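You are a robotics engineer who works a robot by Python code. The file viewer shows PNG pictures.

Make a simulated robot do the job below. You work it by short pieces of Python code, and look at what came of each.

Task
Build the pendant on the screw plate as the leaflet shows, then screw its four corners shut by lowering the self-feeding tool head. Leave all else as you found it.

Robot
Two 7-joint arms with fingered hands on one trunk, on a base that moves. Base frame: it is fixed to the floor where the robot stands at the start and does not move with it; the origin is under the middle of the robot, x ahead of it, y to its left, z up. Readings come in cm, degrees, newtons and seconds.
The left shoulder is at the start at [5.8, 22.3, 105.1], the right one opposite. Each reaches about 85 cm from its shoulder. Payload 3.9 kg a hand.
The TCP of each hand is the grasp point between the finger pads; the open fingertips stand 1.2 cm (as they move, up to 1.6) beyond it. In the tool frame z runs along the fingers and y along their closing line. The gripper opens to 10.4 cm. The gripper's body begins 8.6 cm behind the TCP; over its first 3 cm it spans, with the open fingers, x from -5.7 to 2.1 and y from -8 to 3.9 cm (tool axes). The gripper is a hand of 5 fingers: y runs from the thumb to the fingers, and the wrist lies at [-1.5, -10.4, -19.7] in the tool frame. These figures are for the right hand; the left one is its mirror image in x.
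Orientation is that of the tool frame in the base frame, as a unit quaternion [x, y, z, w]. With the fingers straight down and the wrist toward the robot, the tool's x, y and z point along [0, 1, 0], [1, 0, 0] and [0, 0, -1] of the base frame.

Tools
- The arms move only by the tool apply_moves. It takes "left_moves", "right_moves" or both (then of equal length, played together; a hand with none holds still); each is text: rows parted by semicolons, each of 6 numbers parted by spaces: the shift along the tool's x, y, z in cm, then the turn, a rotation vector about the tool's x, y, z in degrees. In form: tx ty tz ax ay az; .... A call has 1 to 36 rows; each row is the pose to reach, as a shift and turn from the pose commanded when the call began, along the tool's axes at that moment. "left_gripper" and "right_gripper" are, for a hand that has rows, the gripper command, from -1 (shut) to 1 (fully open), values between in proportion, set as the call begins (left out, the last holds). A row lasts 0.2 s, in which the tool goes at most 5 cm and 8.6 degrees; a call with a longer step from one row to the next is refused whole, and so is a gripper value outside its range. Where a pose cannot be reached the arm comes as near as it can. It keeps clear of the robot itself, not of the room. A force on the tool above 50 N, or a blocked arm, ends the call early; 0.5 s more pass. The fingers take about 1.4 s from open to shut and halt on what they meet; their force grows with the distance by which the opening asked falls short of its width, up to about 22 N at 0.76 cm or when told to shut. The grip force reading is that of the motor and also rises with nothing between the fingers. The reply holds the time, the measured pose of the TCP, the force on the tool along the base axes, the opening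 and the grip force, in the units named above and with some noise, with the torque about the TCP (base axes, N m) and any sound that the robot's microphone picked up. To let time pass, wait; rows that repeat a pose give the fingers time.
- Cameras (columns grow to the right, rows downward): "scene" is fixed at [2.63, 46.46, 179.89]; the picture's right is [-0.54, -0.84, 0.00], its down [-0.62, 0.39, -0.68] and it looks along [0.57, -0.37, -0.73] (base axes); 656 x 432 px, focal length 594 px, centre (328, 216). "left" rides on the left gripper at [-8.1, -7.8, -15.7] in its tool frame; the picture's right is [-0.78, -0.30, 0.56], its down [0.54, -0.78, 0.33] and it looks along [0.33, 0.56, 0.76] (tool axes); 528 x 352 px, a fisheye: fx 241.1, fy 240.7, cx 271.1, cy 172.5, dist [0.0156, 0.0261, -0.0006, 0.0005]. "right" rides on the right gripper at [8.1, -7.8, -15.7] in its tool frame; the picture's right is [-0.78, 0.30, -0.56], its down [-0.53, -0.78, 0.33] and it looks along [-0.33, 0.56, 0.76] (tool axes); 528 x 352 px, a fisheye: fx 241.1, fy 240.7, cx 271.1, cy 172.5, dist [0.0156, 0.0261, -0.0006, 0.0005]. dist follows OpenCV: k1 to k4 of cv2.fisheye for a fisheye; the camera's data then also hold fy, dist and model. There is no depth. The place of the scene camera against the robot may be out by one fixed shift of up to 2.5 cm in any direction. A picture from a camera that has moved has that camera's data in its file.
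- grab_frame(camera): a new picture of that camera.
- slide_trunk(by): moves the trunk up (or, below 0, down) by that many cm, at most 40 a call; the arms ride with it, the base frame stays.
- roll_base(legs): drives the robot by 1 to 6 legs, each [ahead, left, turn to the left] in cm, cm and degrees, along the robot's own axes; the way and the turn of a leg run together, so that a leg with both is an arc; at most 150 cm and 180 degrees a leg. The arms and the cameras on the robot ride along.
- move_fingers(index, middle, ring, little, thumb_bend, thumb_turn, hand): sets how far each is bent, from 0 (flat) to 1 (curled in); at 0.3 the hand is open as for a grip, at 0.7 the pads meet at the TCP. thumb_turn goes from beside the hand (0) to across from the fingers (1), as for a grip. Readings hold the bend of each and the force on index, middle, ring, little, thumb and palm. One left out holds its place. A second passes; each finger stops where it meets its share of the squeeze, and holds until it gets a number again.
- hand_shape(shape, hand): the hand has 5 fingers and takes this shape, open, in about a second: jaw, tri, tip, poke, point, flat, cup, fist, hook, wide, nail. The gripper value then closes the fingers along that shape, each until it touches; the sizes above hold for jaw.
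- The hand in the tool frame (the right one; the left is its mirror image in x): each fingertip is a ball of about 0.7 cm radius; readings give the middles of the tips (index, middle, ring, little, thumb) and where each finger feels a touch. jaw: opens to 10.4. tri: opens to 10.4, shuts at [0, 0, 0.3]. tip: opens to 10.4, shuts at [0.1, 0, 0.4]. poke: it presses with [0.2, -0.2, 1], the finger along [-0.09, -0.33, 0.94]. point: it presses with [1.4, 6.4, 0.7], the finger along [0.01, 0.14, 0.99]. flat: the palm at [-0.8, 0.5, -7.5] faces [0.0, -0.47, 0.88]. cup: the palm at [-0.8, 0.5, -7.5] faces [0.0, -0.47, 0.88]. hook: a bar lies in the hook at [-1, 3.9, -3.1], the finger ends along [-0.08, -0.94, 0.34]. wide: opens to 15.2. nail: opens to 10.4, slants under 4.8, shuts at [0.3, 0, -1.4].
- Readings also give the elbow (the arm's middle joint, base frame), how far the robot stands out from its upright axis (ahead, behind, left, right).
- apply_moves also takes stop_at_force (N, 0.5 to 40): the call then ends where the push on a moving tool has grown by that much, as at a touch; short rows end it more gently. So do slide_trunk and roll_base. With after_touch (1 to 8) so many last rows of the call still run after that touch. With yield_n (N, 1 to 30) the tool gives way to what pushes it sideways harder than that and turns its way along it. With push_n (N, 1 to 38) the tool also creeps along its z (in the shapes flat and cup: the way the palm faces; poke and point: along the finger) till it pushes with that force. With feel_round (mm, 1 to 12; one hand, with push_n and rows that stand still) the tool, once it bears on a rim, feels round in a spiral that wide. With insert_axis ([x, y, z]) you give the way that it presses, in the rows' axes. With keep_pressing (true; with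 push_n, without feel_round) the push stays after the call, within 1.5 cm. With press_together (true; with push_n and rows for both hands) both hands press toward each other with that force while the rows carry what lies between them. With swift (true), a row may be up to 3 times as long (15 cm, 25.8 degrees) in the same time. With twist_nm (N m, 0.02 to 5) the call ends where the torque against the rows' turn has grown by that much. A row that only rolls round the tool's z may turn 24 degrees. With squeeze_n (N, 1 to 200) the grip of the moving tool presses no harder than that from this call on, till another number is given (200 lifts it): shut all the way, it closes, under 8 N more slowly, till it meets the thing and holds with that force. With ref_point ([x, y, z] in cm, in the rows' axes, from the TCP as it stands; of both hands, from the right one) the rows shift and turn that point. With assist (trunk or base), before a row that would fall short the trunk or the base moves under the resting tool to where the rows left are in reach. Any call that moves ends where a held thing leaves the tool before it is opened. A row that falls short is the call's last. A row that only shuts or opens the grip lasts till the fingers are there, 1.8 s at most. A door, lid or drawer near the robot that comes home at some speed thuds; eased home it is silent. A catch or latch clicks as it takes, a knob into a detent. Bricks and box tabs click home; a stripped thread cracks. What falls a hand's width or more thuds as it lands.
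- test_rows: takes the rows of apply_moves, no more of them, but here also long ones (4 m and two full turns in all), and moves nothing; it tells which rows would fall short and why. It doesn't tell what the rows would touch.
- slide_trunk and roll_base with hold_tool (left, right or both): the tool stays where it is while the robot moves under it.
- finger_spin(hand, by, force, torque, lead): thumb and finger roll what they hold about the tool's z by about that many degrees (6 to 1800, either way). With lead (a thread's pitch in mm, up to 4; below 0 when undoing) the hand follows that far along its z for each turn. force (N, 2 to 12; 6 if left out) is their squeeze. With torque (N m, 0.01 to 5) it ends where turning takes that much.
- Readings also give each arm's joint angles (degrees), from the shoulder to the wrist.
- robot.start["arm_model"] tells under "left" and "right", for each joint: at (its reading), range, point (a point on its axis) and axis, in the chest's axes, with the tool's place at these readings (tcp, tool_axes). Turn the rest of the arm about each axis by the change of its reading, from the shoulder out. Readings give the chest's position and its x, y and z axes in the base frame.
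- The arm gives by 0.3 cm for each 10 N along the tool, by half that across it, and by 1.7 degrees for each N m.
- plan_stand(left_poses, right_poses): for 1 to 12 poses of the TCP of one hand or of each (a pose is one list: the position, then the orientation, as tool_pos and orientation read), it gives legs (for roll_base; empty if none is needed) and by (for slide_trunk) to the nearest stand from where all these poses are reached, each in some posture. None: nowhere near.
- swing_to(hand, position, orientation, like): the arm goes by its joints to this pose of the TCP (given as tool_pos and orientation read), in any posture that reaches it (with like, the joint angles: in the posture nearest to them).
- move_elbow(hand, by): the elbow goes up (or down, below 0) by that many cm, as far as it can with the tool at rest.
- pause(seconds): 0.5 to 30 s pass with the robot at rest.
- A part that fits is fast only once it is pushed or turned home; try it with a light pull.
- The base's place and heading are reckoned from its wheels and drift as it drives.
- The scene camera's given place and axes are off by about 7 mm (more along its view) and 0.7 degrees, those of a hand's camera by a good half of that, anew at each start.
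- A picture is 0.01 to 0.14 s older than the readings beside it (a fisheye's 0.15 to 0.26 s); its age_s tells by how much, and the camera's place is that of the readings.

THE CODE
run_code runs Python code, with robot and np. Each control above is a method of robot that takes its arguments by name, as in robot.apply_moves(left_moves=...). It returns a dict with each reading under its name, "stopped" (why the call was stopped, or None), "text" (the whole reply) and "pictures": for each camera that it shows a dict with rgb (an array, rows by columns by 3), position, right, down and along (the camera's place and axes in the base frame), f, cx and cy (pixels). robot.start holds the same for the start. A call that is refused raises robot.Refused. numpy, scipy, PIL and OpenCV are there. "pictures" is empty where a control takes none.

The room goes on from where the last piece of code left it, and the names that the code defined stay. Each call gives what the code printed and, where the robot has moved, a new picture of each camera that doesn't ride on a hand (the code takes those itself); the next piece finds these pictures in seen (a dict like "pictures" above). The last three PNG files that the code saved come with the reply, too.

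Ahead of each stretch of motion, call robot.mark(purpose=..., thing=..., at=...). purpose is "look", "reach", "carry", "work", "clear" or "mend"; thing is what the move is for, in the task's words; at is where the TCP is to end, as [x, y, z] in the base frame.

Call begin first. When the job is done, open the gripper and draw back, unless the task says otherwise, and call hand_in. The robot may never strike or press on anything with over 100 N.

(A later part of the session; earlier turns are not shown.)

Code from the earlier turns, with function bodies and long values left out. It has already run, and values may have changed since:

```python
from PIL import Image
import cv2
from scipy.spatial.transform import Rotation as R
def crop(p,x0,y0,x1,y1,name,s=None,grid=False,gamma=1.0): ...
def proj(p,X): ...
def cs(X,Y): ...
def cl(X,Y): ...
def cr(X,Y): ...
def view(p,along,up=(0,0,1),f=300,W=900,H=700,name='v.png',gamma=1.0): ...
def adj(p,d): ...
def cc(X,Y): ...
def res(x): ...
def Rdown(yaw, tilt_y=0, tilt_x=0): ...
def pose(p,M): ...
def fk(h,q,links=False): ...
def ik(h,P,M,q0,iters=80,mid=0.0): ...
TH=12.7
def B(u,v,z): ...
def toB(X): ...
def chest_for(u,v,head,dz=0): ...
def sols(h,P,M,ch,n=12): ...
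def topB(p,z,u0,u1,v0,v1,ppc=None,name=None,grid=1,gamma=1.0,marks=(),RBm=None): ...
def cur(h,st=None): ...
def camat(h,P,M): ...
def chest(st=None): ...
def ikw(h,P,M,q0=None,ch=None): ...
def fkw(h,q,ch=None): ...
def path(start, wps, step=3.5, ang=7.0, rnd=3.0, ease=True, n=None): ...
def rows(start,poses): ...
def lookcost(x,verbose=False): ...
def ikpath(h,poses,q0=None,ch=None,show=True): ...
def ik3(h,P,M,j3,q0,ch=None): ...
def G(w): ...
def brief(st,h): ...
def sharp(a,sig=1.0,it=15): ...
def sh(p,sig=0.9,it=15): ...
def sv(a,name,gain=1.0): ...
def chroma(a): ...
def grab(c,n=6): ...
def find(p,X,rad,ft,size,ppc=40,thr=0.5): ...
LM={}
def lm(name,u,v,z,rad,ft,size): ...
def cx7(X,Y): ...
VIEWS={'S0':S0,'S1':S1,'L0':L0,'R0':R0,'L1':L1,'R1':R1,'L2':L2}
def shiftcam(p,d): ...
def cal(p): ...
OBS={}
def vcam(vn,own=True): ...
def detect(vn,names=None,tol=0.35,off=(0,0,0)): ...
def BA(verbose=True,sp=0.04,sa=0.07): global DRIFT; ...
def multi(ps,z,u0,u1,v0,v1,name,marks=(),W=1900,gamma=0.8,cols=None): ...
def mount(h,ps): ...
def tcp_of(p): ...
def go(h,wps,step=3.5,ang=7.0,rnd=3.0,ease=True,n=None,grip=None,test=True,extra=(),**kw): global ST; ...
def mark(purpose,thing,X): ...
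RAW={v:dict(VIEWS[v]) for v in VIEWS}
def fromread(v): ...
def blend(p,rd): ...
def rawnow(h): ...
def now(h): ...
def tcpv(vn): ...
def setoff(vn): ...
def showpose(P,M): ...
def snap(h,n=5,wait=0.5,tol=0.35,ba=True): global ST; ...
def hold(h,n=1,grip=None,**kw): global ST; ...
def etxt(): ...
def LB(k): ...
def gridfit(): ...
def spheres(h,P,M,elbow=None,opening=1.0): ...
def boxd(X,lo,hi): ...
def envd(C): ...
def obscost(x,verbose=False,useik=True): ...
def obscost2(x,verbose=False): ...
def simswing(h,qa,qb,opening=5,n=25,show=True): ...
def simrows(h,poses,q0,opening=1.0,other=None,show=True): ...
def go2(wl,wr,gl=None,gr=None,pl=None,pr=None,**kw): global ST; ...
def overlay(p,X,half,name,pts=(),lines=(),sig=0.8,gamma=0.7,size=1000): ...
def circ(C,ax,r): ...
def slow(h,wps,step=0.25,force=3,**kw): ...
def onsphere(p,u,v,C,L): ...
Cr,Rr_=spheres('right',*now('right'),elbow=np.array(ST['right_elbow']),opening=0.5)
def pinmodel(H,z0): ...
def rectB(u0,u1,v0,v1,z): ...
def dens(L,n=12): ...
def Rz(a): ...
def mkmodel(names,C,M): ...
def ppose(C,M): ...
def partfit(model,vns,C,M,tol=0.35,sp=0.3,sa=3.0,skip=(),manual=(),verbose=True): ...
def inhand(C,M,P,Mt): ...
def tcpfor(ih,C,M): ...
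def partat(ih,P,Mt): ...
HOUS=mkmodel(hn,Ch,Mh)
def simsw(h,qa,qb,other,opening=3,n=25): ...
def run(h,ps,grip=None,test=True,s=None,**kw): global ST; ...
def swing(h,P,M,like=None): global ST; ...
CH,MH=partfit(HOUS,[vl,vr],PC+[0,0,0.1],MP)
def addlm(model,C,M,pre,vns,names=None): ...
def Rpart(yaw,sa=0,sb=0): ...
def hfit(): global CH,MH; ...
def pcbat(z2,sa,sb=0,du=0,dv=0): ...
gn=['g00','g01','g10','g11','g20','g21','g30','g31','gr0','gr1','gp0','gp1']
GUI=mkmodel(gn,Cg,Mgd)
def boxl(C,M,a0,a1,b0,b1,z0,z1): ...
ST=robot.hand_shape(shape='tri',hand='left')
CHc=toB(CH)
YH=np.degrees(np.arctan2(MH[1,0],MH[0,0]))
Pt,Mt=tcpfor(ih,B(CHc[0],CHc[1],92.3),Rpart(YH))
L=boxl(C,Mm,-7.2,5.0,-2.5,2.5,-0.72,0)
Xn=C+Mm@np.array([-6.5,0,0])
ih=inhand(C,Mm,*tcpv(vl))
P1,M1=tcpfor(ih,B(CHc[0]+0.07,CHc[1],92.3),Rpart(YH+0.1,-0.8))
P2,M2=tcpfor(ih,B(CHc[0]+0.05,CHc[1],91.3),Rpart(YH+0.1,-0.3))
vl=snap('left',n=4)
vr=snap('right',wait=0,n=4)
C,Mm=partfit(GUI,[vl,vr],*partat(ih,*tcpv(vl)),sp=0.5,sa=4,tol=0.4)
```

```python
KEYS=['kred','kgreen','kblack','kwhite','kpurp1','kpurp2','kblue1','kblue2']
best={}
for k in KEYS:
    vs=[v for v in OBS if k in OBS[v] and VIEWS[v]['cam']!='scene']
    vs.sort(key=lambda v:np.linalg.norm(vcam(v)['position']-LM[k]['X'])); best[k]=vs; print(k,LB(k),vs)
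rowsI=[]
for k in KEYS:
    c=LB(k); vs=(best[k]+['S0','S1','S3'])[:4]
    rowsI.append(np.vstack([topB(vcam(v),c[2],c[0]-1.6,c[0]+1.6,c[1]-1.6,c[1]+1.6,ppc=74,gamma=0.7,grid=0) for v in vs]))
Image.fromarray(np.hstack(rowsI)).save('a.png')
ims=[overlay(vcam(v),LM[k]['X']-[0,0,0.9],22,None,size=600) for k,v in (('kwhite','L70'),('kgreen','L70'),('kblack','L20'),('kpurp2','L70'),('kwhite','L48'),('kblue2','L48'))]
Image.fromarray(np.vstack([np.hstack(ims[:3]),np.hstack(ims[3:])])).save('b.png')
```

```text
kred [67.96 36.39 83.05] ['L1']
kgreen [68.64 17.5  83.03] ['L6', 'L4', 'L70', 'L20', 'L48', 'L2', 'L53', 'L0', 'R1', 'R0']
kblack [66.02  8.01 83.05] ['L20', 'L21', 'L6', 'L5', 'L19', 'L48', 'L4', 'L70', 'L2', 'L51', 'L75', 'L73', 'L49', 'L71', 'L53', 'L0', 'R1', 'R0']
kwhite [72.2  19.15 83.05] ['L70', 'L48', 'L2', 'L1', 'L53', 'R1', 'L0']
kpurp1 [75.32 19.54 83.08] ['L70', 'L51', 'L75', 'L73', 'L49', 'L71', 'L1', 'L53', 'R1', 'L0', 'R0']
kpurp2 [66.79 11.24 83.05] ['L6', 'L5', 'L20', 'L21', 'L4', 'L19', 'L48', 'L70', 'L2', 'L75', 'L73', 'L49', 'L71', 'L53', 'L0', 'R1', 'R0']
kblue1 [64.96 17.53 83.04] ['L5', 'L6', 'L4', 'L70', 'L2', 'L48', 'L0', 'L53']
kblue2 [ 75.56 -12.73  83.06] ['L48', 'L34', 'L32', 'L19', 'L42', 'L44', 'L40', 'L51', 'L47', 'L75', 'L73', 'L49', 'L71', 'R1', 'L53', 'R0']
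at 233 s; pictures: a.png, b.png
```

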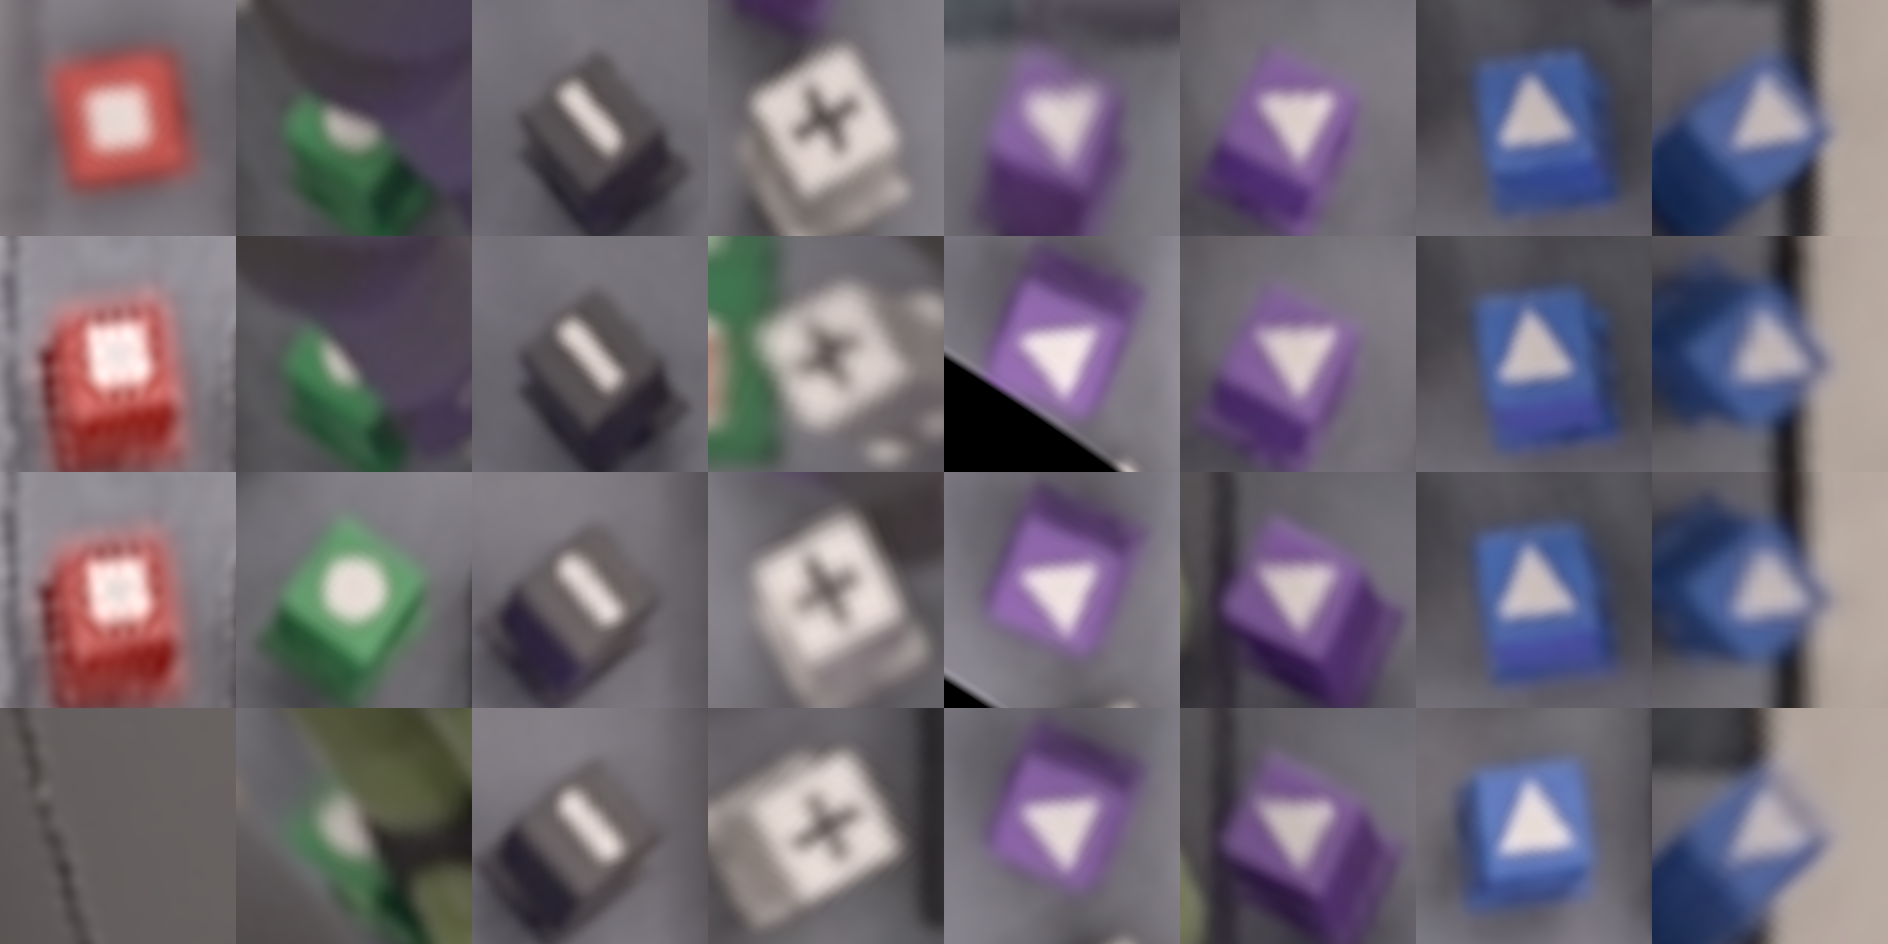

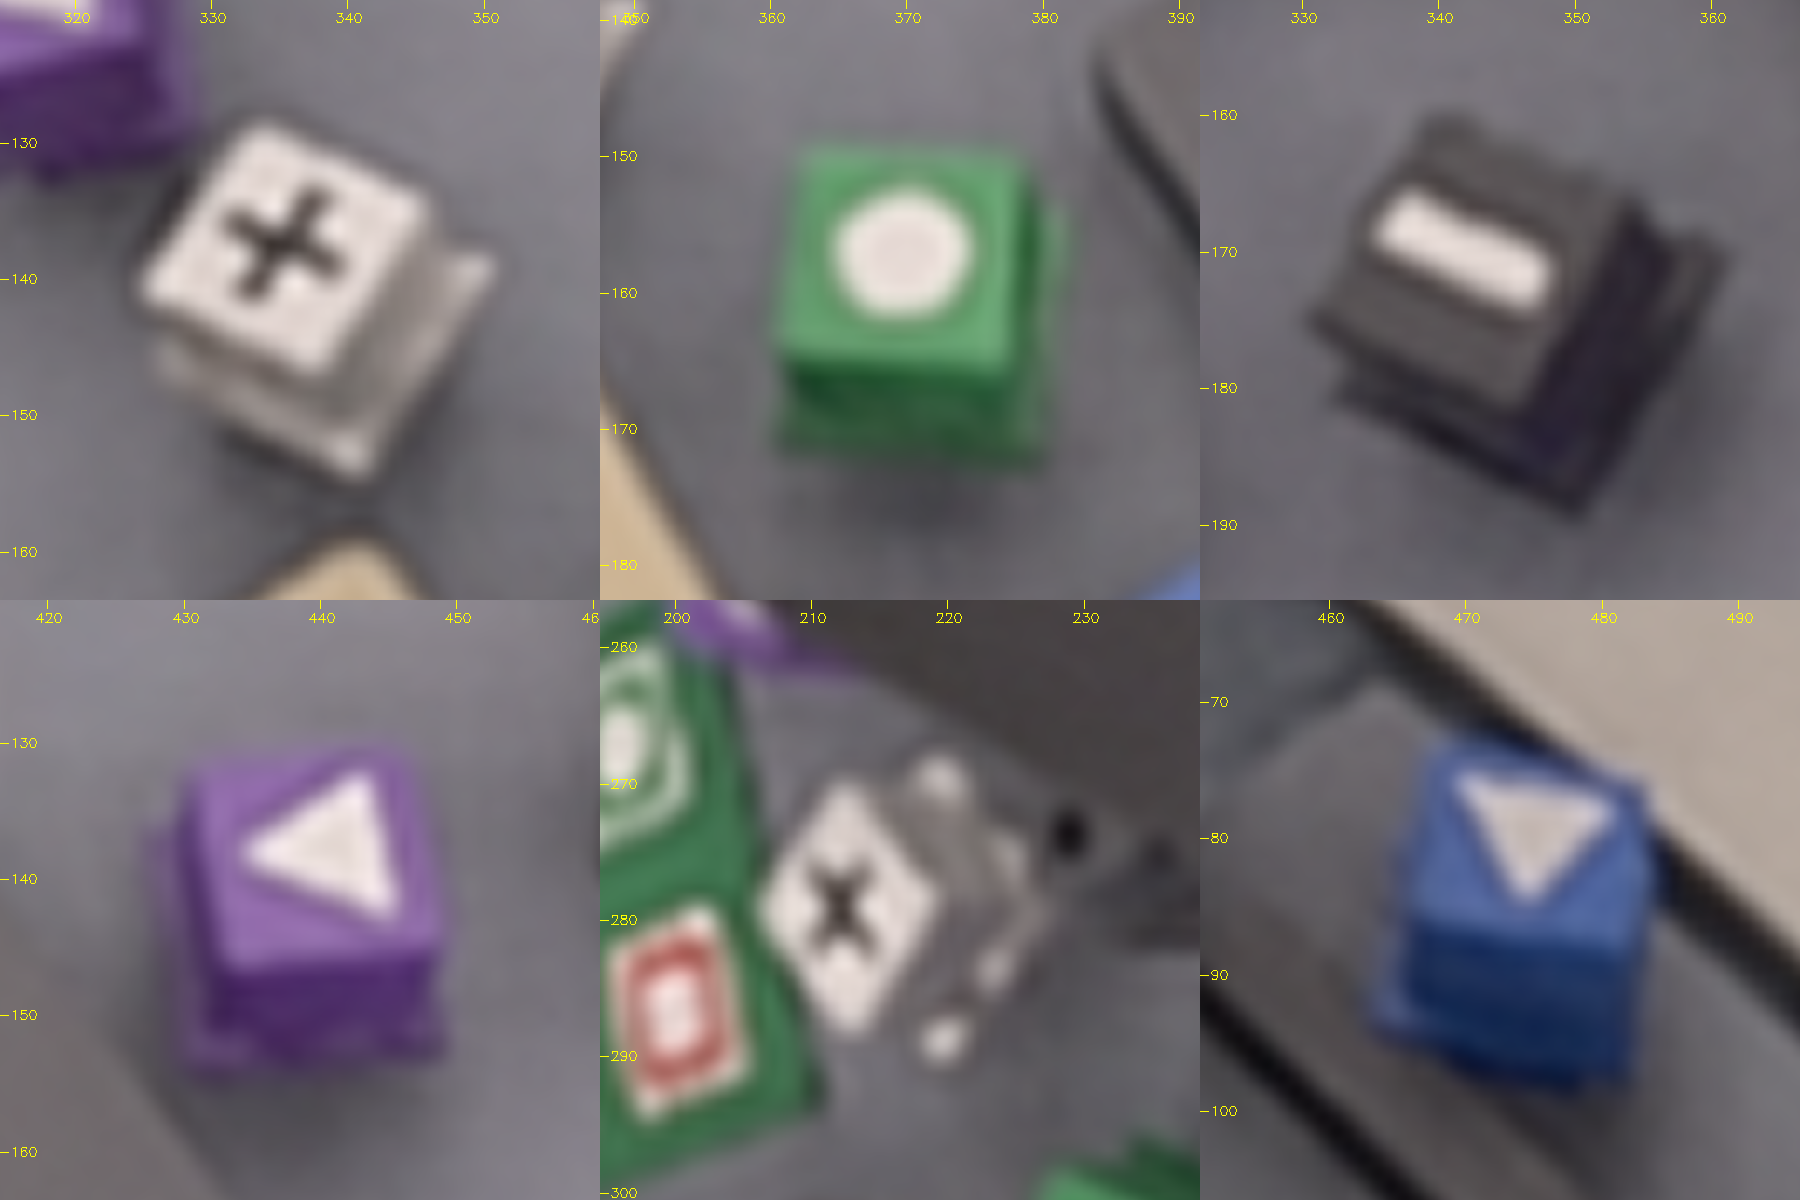

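```python
KD=dict(cap=0.7,h=1.0,fl=0.85,ft=0.15,st=0.52,H=1.97,tri=(0.5,-0.5,0.5))
def sqp(r,z): return np.array([[r,r,z],[-r,r,z],[-r,-r,z],[r,-r,z]])
def boxf(r,z0,z1):
    a,b=sqp(r,z0),sqp(r,z1); n=[(0,1,0),(-1,0,0),(0,-1,0),(1,0,0)]
    return [(np.array([a[i],a[(i+1)%4],b[(i+1)%4],b[i]]),np.array(n[i],float)) for i in range(4)]+[(b,np.array([0,0,1.]))]
def keyfaces(kind,D=None):
    D=D or KD; F=boxf(D['st'],-D['H'],-D['h']-D['ft'])[:4]+boxf(D['fl'],-D['h']-D['ft'],-D['h'])+boxf(D['cap'],-D['h'],0)
    t=np.linspace(0,2*np.pi,24,endpoint=False); up=np.array([0,0,1.])
    if kind=='tri': a,b,w=D['tri']; S=[[a,0],[b,w],[b,-w]]
    elif kind=='circ': S=np.c_[0.45*np.cos(t),0.45*np.sin(t)]
    elif kind=='sq': S=sqp(0.42,0)[:,:2]
    elif kind=='bar': S=[[.55,.15],[-.55,.15],[-.55,-.15],[.55,-.15]]
    elif kind=='plus': a,w=.5,.1; S=[[a,w],[w,w],[w,a],[-w,a],[-w,w],[-a,w],[-a,-w],[-w,-w],[-w,-a],[w,-a],[w,-w],[a,-w]]
    return F+[(np.c_[np.array(S,float),np.zeros(len(S))],up)]
SS=6
def cover(p,F,C,M,x0,y0,n,sig,vis):
    idm=np.zeros((n*SS,n*SS),np.uint8)
    for j,i in enumerate(vis):
        uv=(proj(p,C+F[i][0]@M.T)-[x0,y0]+.5)*SS-.5
        cv2.fillPoly(idm,[np.round(uv*16).astype(np.int32)],j+1,cv2.LINE_8,4)
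    return np.stack([cv2.GaussianBlur(cv2.resize((idm==j).astype(np.float32),(n,n),interpolation=cv2.INTER_AREA),(0,0),sig) for j in range(len(vis)+1)],-1)
def capmask(p,caps,x0,y0,n,depth=None):
    m=np.zeros((n,n),np.uint8)
    for A,Bb,r in caps:
        for f in np.linspace(0,1,8):
            X=A+(Bb-A)*f; d=X-p['position']; dist=np.linalg.norm(d); e=np.cross(d,[0.3,0.2,1]); e/=np.linalg.norm(e); e2=np.cross(d/dist,e)
            t=np.linspace(0,2*np.pi,20)[:,None]; uv=proj(p,X+r*(np.cos(t)*e+np.sin(t)*e2))-[x0,y0]
            cv2.fillPoly(m,[np.round(uv*16).astype(np.int32)],1,cv2.LINE_8,4)
    return m>0
SIG={'left':1.0,'right':0.65,'scene':0.5}
def shapefit(F,vns,C,M,free=(1,1,1,1,1,1),sp=0.3,sa=6,caps=(),name=None,size=450,its=10,rad=1.5,verbose=True,zc=-0.8):
    C0,M0=C.copy(),M.copy(); V=[]; fr=np.array(free,bool)
    for vn in vns:
        p=vcam(vn); c=C+M@[0,0,zc]; uv=proj(p,c); dist=np.linalg.norm(c-p['position'])
        n=int(2*rad*1.25*p['f']/dist)+10; x0,y0=int(uv[0]-n/2),int(uv[1]-n/2)
        gx,gy=np.meshgrid(np.arange(x0,x0+n),np.arange(y0,y0+n)); H,W=p['rgb'].shape[:2]
        ok=(gx>=0)&(gx<W)&(gy>=0)&(gy<H); im=p['rgbf'][np.clip(gy,0,H-1),np.clip(gx,0,W-1)]
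        if caps: ok&=~capmask(p,caps,x0,y0,n)
        vis=[i for i,(pg,nn) in enumerate(F) if (M@nn)@(p['position']-C-M@pg.mean(0))/dist>0.02]
        V.append(dict(p=p,x0=x0,y0=y0,n=n,im=im,ok=ok,vis=vis,xy=np.stack([(gx-x0)/n-.5,(gy-y0)/n-.5],-1),sig=SIG[p['cam']]))
    pose=lambda x:(C0+x[:3],R.from_rotvec(np.radians(x[3:])).as_matrix()@M0)
    x=np.zeros(6); pr=np.r_[[1/sp]*3,[1/sa]*3]
    for it in range(its):
        Hs=np.diag(pr**2); g=-pr**2*x
        for v in V:
            cv=lambda x:cover(v['p'],F,*pose(x),v['x0'],v['y0'],v['n'],v['sig'],v['vis'])
            A=cv(x); m=v['ok']&(cv2.dilate((A[...,0]<0.5).astype(np.uint8),np.ones((5,5),np.uint8))>0)
            if m.sum()<30: v['r']=None; continue
            X_,Y_=v['xy'][m].T
            des=lambda A:np.c_[A[m],A[m][:,:1]*np.c_[X_,Y_,X_*Y_,X_*X_,Y_*Y_]]
            D=des(A); y=v['im'][m]; w=np.ones(len(y))
            for k in range(4):
                reg=0.02*np.eye(D.shape[1]); c0=np.zeros((D.shape[1],3)); c0[:A.shape[2]]=np.median(y,0)
                col=np.linalg.solve(D.T@(D*w[:,None])+reg,D.T@(y*w[:,None])+reg@c0); r=y-D@col; rn=np.linalg.norm(r,axis=1); s=max(np.median(rn)*2.0,6); w=1/(1+(rn/s)**2)
            J=np.zeros((len(y),3,6))
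            for i in np.where(fr)[0]:
                d=np.zeros(6); d[i]=0.03 if i<3 else 1.5
                Ji=(des(cv(x+d))-des(cv(x-d)))@col/(2*d[i])
                J[:,:,i]=Ji-D@np.linalg.solve(D.T@(D*w[:,None])+reg,D.T@(Ji*w[:,None]))
            k2=1/(s*s*2); Hs+=np.einsum('nci,n,ncj->ij',J,w,J)*k2; g+=np.einsum('nci,n,nc->i',J,w,r)*k2; v['r']=float(np.median(rn)); v['m']=m
        dx=np.zeros(6); dx[fr]=np.linalg.solve(Hs[fr][:,fr],g[fr]); dx*=min(1,0.12/max(np.abs(dx[:3]).max(),1e-6),4/max(np.abs(dx[3:]).max(),1e-6)); x+=dx
    C,M=pose(x); sd=np.zeros(6); sd[fr]=np.sqrt(np.diag(np.linalg.inv(Hs[fr][:,fr])))
    if verbose: print('fit',ppose(C,M),'sd',np.round(sd,2),'res',[v['r'] and round(v['r'],1) for v in V])
    ims=[overlay(v['p'],C+M@[0,0,zc],v['n']//2,None,lines=[np.vstack([C+F[i][0]@M.T,C+M@F[i][0][0]]) for i in v['vis']],size=size) for v in V]
    if name: Image.fromarray(np.hstack(ims)).save(name)
    shapefit.ims=ims; shapefit.res=[v['r'] for v in V]
    return C,M
KI={'kred':('sq',7,['L1','S0']),'kgreen':('circ',-40,['L70','L53']),'kblack':('bar',38,['L20','L70']),'kwhite':('plus',29,['L70','L53']),'kpurp1':('tri',67,['L70','L53']),'kpurp2':('tri',61,['L20','L70']),'kblue1':('tri',6,['L5','L70']),'kblue2':('tri',126,['L48','L53'])}
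KP={}; al=[]
for k,(kind,yaw,vs) in KI.items():
    M=Rz(TH+yaw); C=LM[k]['X']+(M@[0.16,0,0] if kind=='tri' else 0); C[2]=83.05; print(k,end=' ')
    KP[k]=shapefit(keyfaces(kind),vs,C,M,free=(1,1,0,0,0,1),size=300); al.append(np.vstack(shapefit.ims))
Image.fromarray(np.vstack([np.hstack(al[:4]),np.hstack(al[4:])])).save('a.png')
```

```text
kred fit [67.96 36.39 83.05] yaw 7.77, slope along a 0.00, along b 0.00 sd [0.01 0.01 0.   0.   0.   0.82] res [7.1, 11.4]
kgreen fit [68.63 17.5  83.05] yaw -36.49, slope along a 0.00, along b 0.00 sd [0.   0.   0.   0.   0.   0.68] res [6.7, 4.2]
kblack fit [66.01  8.   83.05] yaw 38.71, slope along a 0.00, along b 0.00 sd [0.   0.   0.   0.   0.   0.27] res [4.3, 6.3]
kwhite fit [72.17 19.15 83.05] yaw 30.25, slope along a 0.00, along b 0.00 sd [0.   0.   0.   0.   0.   0.41] res [9.5, 9.1]
kpurp1 fit [75.38 19.71 83.05] yaw 68.80, slope along a 0.00, along b 0.00 sd [0.   0.01 0.   0.   0.   0.7 ] res [5.5, 4.8]
kpurp2 fit [66.85 11.39 83.05] yaw 61.66, slope along a 0.00, along b 0.00 sd [0.   0.   0.   0.   0.   0.53] res [7.3, 6.4]
kblue1 fit [65.13 17.54 83.05] yaw 6.98, slope along a 0.00, along b 0.00 sd [0.   0.   0.   0.   0.   0.43] res [6.1, 7.0]
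kblue2 fit [ 75.45 -12.59  83.05] yaw 128.73, slope along a 0.00, along b 0.00 sd [0.01 0.01 0.   0.   0.   0.74] res [6.4, 5.4]
at 233 s; pictures: a.png
```

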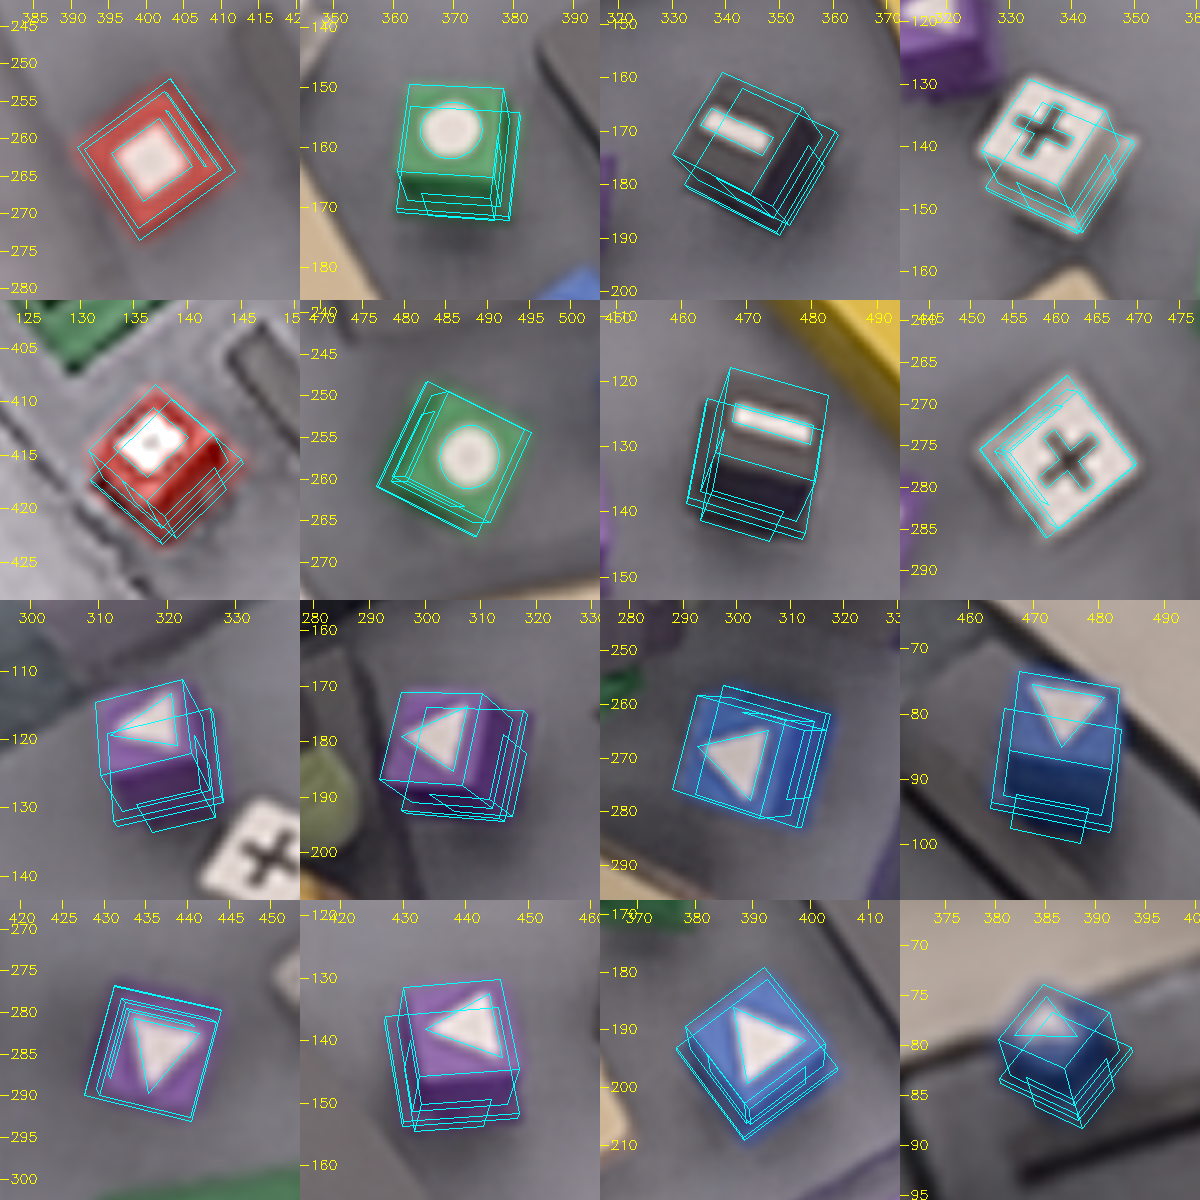

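```python
def score(D):
    t=0
    for k,vs in (('kblack',['L20','L70','L5']),('kpurp2',['L20','L70','L5']),('kblue1',['L5','L70']),('kwhite',['L70']),('kpurp1',['L70']),('kblue2',['L48'])):
        C,M=KP[k]; F=keyfaces(KI[k][0],D)
        for vn in vs:
            p=vcam(vn); uv=proj(p,C-[0,0,.8]); n=40; x0,y0=int(uv[0]-20),int(uv[1]-20)
            vis=[i for i,(pg,nn) in enumerate(F) if (M@nn)@(p['position']-C-M@pg.mean(0))>0.3]
            key=(k,vn)
            A=cover(p,F,C,M,x0,y0,n,SIG['left'],vis)
            if key not in MK: MK[key]=cv2.dilate((A[...,0]<0.5).astype(np.uint8),np.ones((5,5),np.uint8))>0
            m=MK[key]; gy,gx=np.nonzero(m); gx=gx/n-.5; gy=gy/n-.5
            Dm=np.c_[A[m],A[m][:,:1]*np.c_[gx,gy,gx*gy,gx*gx,gy*gy]]; y=p['rgbf'][y0:y0+n,x0:x0+n][m]
            r=y-Dm@np.linalg.lstsq(Dm,y,rcond=1e-3)[0]; t+=np.log(np.mean(np.minimum((r**2).sum(1),900)))
    return t
MK={}
for rep in range(2):
    for nm,st in (('cap',0.02),('h',0.06),('fl',0.02),('ft',0.05),('st',0.04)):
        sc=[score({**KD,nm:KD[nm]+i*st}) for i in (-2,-1,0,1,2)]; KD[nm]=round(KD[nm]+(np.argmin(sc)-2)*st,3); print(nm,KD[nm],np.round(sc,2))
    sc=[]
    for s_ in (0.6,0.75,0.9,1.05): SIG['left']=s_; sc.append(score(KD))
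    SIG['left']=(0.6,0.75,0.9,1.05)[np.argmin(sc)]; print(SIG,np.round(sc,2))
```

```text
cap 0.72 [52.19 51.02 49.95 49.49 49.62]
h 1.0 [49.99 49.75 49.49 49.5  49.6 ]
fl 0.83 [49.49 49.47 49.49 49.78 50.19]
ft 0.2 [49.67 49.57 49.47 49.4  49.5 ]
st 0.56 [49.74 49.51 49.4  49.4  49.46]
{'left': 1.05, 'right': 0.65, 'scene': 0.5} [53.41 50.97 49.6  49.5 ]
cap 0.72 [50.96 49.95 49.5  49.59 50.5 ]
h 1.0 [49.79 49.58 49.5  49.57 49.65]
fl 0.83 [49.65 49.53 49.5  49.66 49.9 ]
ft 0.2 [49.6  49.51 49.5  49.6  49.67]
st 0.56 [49.61 49.5  49.5  49.57 49.63]
{'left': 1.05, 'right': 0.65, 'scene': 0.5} [53.41 50.97 49.6  49.5 ]
at 233 s; pictures: none, as the robot has not moved
```

```python
GRIPPT=np.array([-0.25,0,-1.42])
def keytcp(Ct,yaw,ty=0,tx=0,up=0.12):
    M=Rdown(TH+yaw,ty,tx); return Ct+[0,0,up]-M@GRIPPT,M
def slot(r,side): return B(91.30+(1.7,-0.8,-3.3,-5.8)[r],7.72+1.3*side,92.67)
PLAN=[('kblue1',7,-90,0,-1,10),('kblue2',38.7,0,0,1,0),('kblue2',-51.3,-90,0,1,10),('kpurp1',68.8,0,1,-1,0),('kpurp2',-118.3,0,1,1,0),('kblack',-51.3,0,2,1,0),('kwhite',30.25,0,2,-1,0),('kwhite',-59.75,0,2,-1,0),('kwhite',-59.75,-90,2,-1,0),('kgreen',-36.5,0,3,-1,0),('kgreen',-36.5,-90,3,-1,0),('kred',7.8,0,3,1,0),('kred',-82.2,-90,3,1,0),('kred',-82.2,0,3,1,0)]
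s=now('left')
for k,y1,y2,r,side,ty in PLAN:
    Pa,Ma=keytcp(KP[k][0],y1,ty); Pb,Mb=keytcp(slot(r,side),y2,ty)
    mid=(Pa+Pb)/2; mid[2]=96
    ps=path(s,[(s[0]+[0,0,4],s[1]),(mid,Rdown(TH+(y1-90)/2,ty)),(Pa+[0,0,8],Ma),(Pa,Ma)],step=5,ang=9); ps2=path(ps[-1],[(Pa+[0,0,9],Ma),(mid,Rdown(TH+(y1+y2)/2,ty)),(Pb+[0,0,3],Mb),(Pb,Mb)],step=5,ang=9)
    o=ikpath('left',ps+ps2,ST['left_joint angles'],show=False)
    al=ps+ps2; al=al[::-1][::1+len(al)//36][::-1]
    print(k,y1,y2,np.round(o[len(ps)-1][0]),round(o[len(ps)-1][1],1),np.round(o[-1][0]),round(o[-1][1],1),robot.test_rows(left_moves=rows(s,al))['text'].split('\n')[0][:150])
```

```text
kblue1 7 -90 [ 126.   22. -122.  137.   63.  -85.  122.] 0.0 [106.   8. -89.  41. 120. -68. -64.] 0.0 every row is in reach
kblue2 38.7 0 [  94.  -21.  -89.   66.   53. -106.  121.] 2.3 [107.  14. -90.  71.  64. -75.  61.] 0.0 left hand would fall short: row 16, 17, 18, 19, 20, 21, 22 (row 16: the arm would meet the robot's body; short by 1.6 cm and 7.0 degrees; another post
kblue2 -51.3 -90 [ 119.  -10. -118.   84.   74.  -42.   56.] 0.0 [106.  12. -89.  44. 120. -69. -65.] 0.0 every row is in reach
kpurp1 68.8 0 [ 125.   13. -127.  104.   91.  -88.  152.] 0.0 [ 122.    9. -114.   76.   81.  -62.   72.] 0.0 every row is in reach
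kpurp2 -118.3 0 [ 95.  36. -90. 104. 116. -66. -57.] 0.0 [ 121.   14. -110.   79.   78.  -64.   71.] 0.0 every row is in reach
kblack -51.3 0 [ 114.   34. -112.  129.   57.  -47.   59.] 0.0 [ 124.   16. -113.   86.   78.  -63.   76.] 0.0 every row is in reach
kwhite 30.25 0 [ 125.   25. -124.  125.   67.  -82.  133.] 0.0 [ 123.   12. -112.   83.   79.  -64.   77.] 0.0 every row is in reach
kwhite -59.75 0 [ 107.   54. -105.  118.   86.  -43.    6.] 0.0 [ 120.   13. -108.   83.   75.  -68.   76.] 0.0 every row is in reach
kwhite -59.75 -90 [ 107.   54. -105.  118.   86.  -43.    6.] 0.0 [105.  12. -89.  51. 122. -73. -54.] 0.0 every row is in reach
kgreen -36.5 0 [ 114.   51. -114.  133.   56.  -51.   60.] 0.0 [ 123.   14. -109.   89.   75.  -68.   81.] 0.0 every row is in reach
kgreen -36.5 -90 [ 114.   51. -114.  133.   56.  -51.   60.] 0.0 [107.  17. -92.  61. 123. -68. -50.] 0.0 every row is in reach
kred 7.8 0 [ 118.   80. -118.  139.   48.  -69.   77.] 0.0 [ 119.   19. -105.   92.   72.  -71.   79.] 0.0 every row is in reach
kred -82.2 -90 [ 96.  78. -92. 109. 119. -63. -60.] 0.0 [105.  20. -87.  63. 120. -71. -50.] 0.0 every row is in reach
kred -82.2 0 [ 96.  78. -92. 109. 119. -63. -60.] 0.0 [115.  20. -99.  92.  68. -75.  77.] 0.0 every row is in reach
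at 233 s; pictures: scene
```

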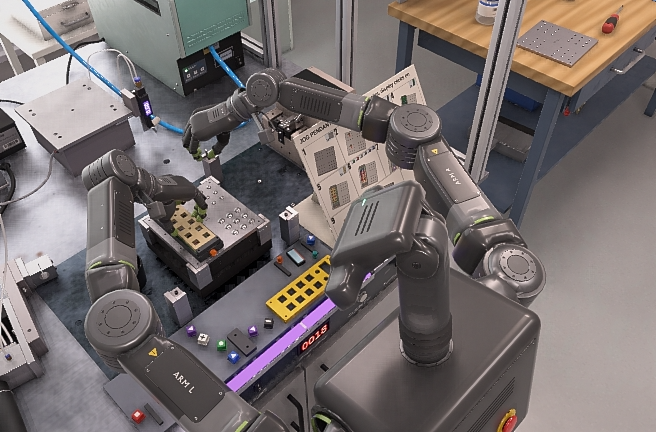

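```python
P,M=now('left'); Pu=P+B(-2,2,5.5); Mu=Rdown(TH-65)
mark('clear','tan key guide',Pu)
run('left',[(P,M)]*3+path((P,M),[(P+[0,0,3],M),(Pu,Mu)],step=2.5,rnd=1.5),grip=G(6.6),s=(P,M))
mark('reach','purple key',keytcp(KP['kpurp1'][0],68.8)[0])
ST=robot.hand_shape(shape='nail',hand='left')
vl=snap('left',wait=0); vr=snap('right',wait=0)
CG,MG=partfit(GUI,[vl,vr],B(91.3,7.72,91.5),Rz(YH),sp=0.5,sa=4,tol=0.4)
crop(vcam(vl),200,80,450,330,'a.png',gamma=0.7); crop(vcam(vr),0,0,280,200,'b.png',gamma=0.6)
```

```text
left t 236.7 B [88.65  9.68 97.45] yaw -65.2 zax [-0. -0. -1.] F [-0.34 -1.05  1.4 ] T [ 0.    0.02 -0.02] w 6.62 gf 0.1 ff [0.0, 0.0, 0.0, 0.1, 0.0, 0.0]
   q [114.2, 21.8, -91.9, 66.2, 114.1, -63.6, -22.1] elbow [ 63.01  39.84 112.66] tips [-0.92, 4.02, 0.39] [-0.04, -4.05, 0.3] stopped: None
L77 landmarks 28 TCP [88.66  9.69 97.39] yaw -65.29 zax [0.0003, -0.002] VD [ 0.    0.03  0.05 -0.02  0.03 -0.01] F [-0.64 -0.57  0.5 ] w 9.03
R78 landmarks 6 TCP [100.65  -5.56  96.16] yaw 63.43 zax [0.3395, 0.0613] VD [ 0.02 -0.03 -0.   -0.02 -0.01  0.01] F [ 0.47 -0.21  0.3 ] w 1.15
[('L77', 'g00', 0.5), ('L77', 'g01', 0.3), ('L77', 'g10', 0.1), ('L77', 'g11', 0.0), ('L77', 'g20', 0.0), ('L77', 'g21', 0.1), ('L77', 'g30', 0.1), ('L77', 'g31', 0.1), ('L77', 'gr0', 0.1), ('L77', 'gp0', 0.2), ('L77', 'gp1', 0.2), ('R78', 'g00', 0.1), ('R78', 'g01', 0.1), ('R78', 'g10', 0.1), ('R78', 'g11', 0.1), ('R78', 'g20', 0.2), ('R78', 'g21', 0.1), ('R78', 'g30', 0.0), ('R78', 'g31', 0.0), ('R78', 'gr0', 0.2), ('R78', 'gr1', 0.2), ('R78', 'gp0', 0.4), ('R78', 'gp1', 0.3)]
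part [91.3   7.79 91.49] yaw 0.17, slope along a -0.03, along b -0.33 sd [0.01 0.01 0.01 0.54 0.24 0.16]
at 244 s; pictures: scene, a.png, b.png
```

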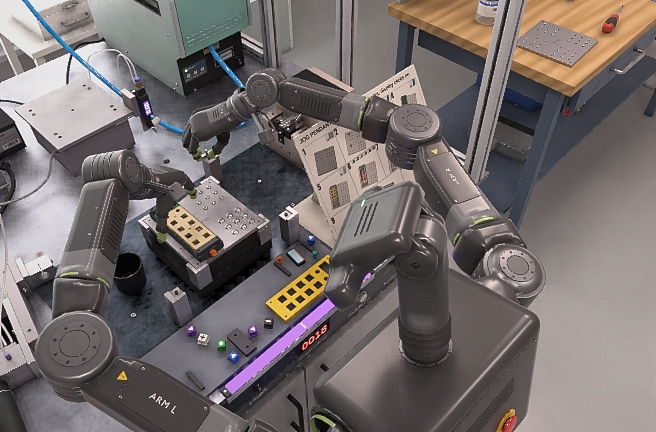

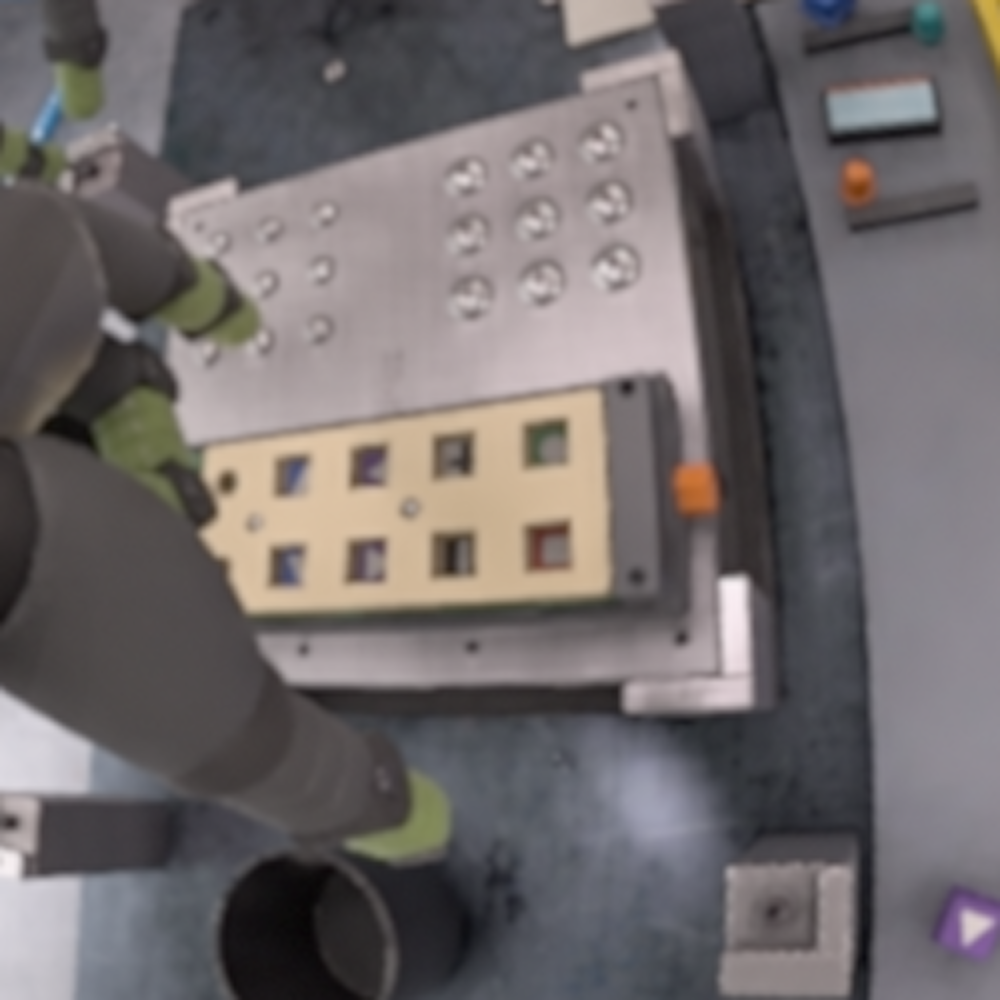

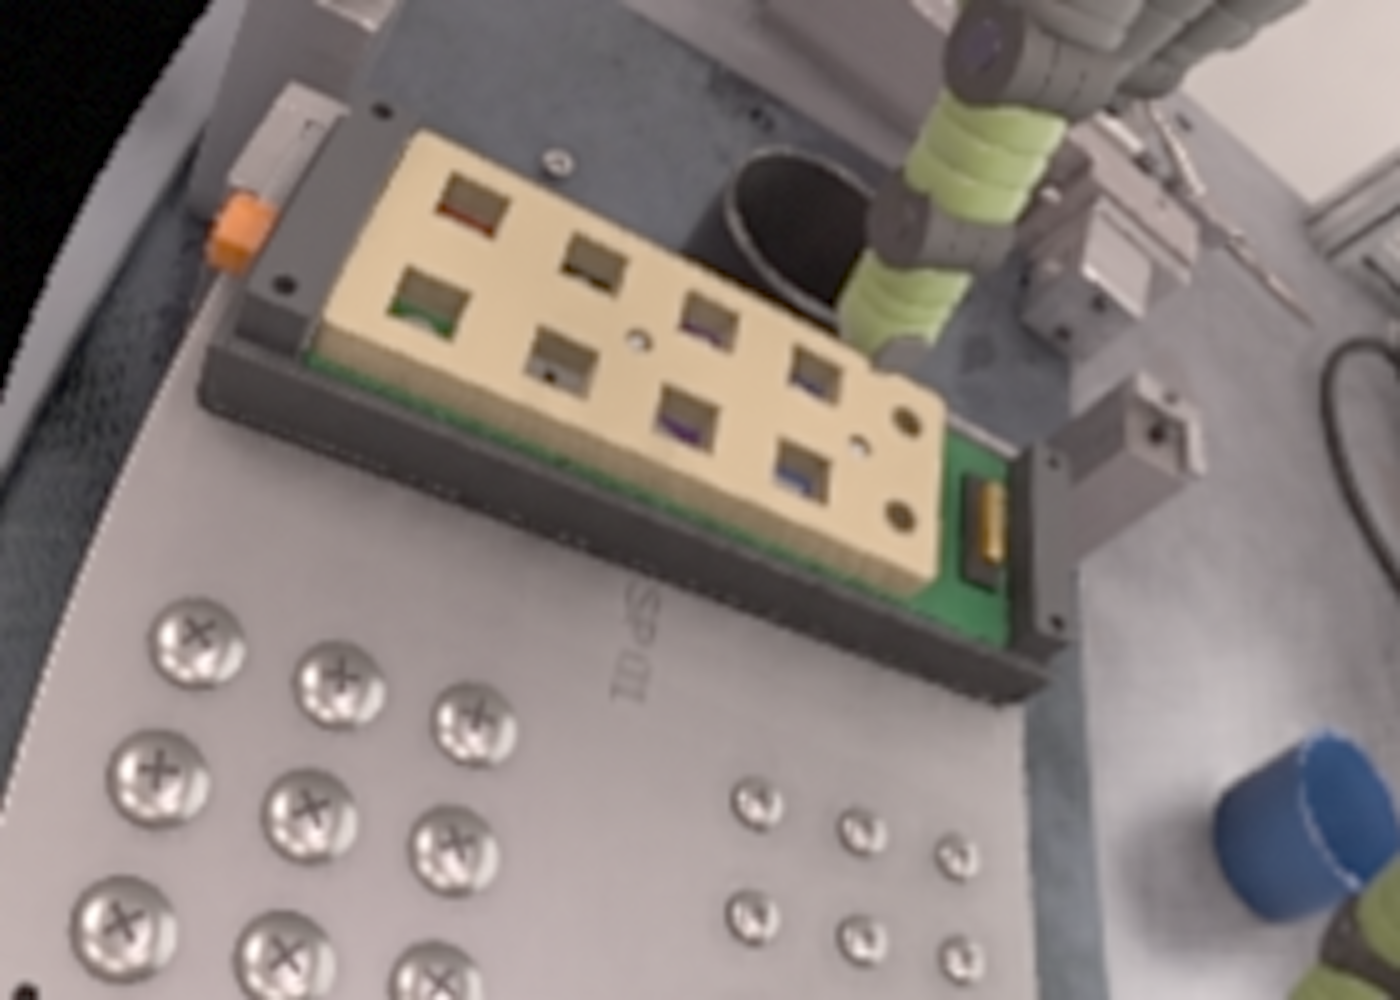

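```python
for k in LM:
    if k[0]=='P': LM[k]['gone']=True
addlm(GUI,CG,MG,'G',[vl,vr],gn[:10]); BA(False,0.06,0.06); setoff(vl)
def slot(r,side): 
    X=LM['Gg%d%d'%(r,(side+1)//2)]['X']; return X+[0,0,1.2]
for r in range(4): print(toB(slot(r,1)),toB(slot(r,-1)))
def fcaps(vn,extra=0.12):
    st=RAW[vn]['st']; P,M=tcpv(vn); t=np.array(st['left_fingertips'])
    i0=P+M@t[0]; t0=P+M@t[4]
    return [(i0,i0+M@np.array([0,2.0,-0.9]),0.68+extra),(t0,t0+M@np.array([0,-1.7,-1.3]),0.8+extra)]
k='kpurp1'; Pa,Ma=keytcp(KP[k][0],68.8)
s=now('left')
ps=path(s,[(B(80,18,96),Rdown(TH+15)),(Pa+[0,0,8.5],Ma),(Pa+[0,0,1.5],Ma)],step=4,ang=8,rnd=3)
simrows('left',ps,ST['left_joint angles'],other=(Cr,Rr_))
run('left',ps,s=s,grip=G(2.4),squeeze_n=200)
vl=snap('left'); print(ST['left_fingertips'])
C,M=shapefit(keyfaces('tri'),[vl,'L70','L53'],*KP[k],free=(1,1,0,0,0,1),name='b.png')
crop(vcam(vl),150,80,420,330,'a.png',gamma=0.7)
```

```text
[93.    9.1  92.69] [93.01  6.47 92.73]
[90.5   9.09 92.68] [90.51  6.48 92.69]
[87.99  9.08 92.67] [88.    6.48 92.69]
[85.5   9.08 92.69] [85.5   6.47 92.69]
[88.3 10.  97.3] [115  23 -93  69 113 -62 -17] 0.0 elbow [ 63.  40. 113.]
[85.8 12.4 96.9] [ 124   30 -103   87   99  -54   20] 0.01 elbow [ 60.  44. 116.]
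[83.4 14.8 96.5] [ 131   31 -111   99   86  -59   56] 0.0 elbow [ 58.  45. 119.]
[80.9 17.1 96.1] [ 136   30 -115  106   81  -70   84] 0.0 elbow [ 57.  44. 121.]
[78.7 18.5 94.5] [ 138   25 -118  108   84  -81  109] 0.0 elbow [ 58.  42. 123.]
[76.7 19.2 92. ] [ 136   19 -120  107   90  -91  130] 0.0 elbow [ 59.  38. 122.]
[75.2 19.8 87.2] [ 131   15 -123  105   95  -93  148] 0.0 elbow [ 61.  36. 120.]
[75.2 19.8 83.2] [ 127   14 -125  105   92  -90  151] 0.02 elbow [ 62.  36. 118.]
env -2.5 (sphere 0, row 20) other 8.7 ikerr 0.02
left t 252.5 B [75.14 19.65 83.23] yaw 69.2 zax [ 0.  0. -1.] F [-0.77 -0.24 -0.2 ] T [0.01 0.01 0.01] w 2.4 gf 0.1 ff [0.0, 0.0, 0.0, 0.1, 0.0, 0.0]
   q [125.6, 13.8, -124.9, 104.3, 91.3, -90.6, 151.7] elbow [ 61.84  35.6  118.16] tips [-0.2, 1.88, -1.45] [-0.26, -1.98, -1.45] stopped: None
L79 landmarks 7 TCP [75.17 19.71 83.29] yaw 69.10 zax [0.0014, 0.0008] VD [-0.04 -0.02  0.06  0.    0.01  0.01] F [ 0.12 -0.85  0.3 ] w 2.4
[[-0.2, 1.88, -1.45], [0.85, -0.37, -4.72], [2.45, -0.79, -5.57], [3.61, -0.82, -6.1], [-0.26, -1.98, -1.45]]
fit [75.4  19.71 83.05] yaw 67.64, slope along a 0.00, along b 0.00 sd [0.   0.   0.   0.   0.   0.58] res [7.1, 5.3, 4.6]
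at 253 s; pictures: scene, b.png, a.png
```

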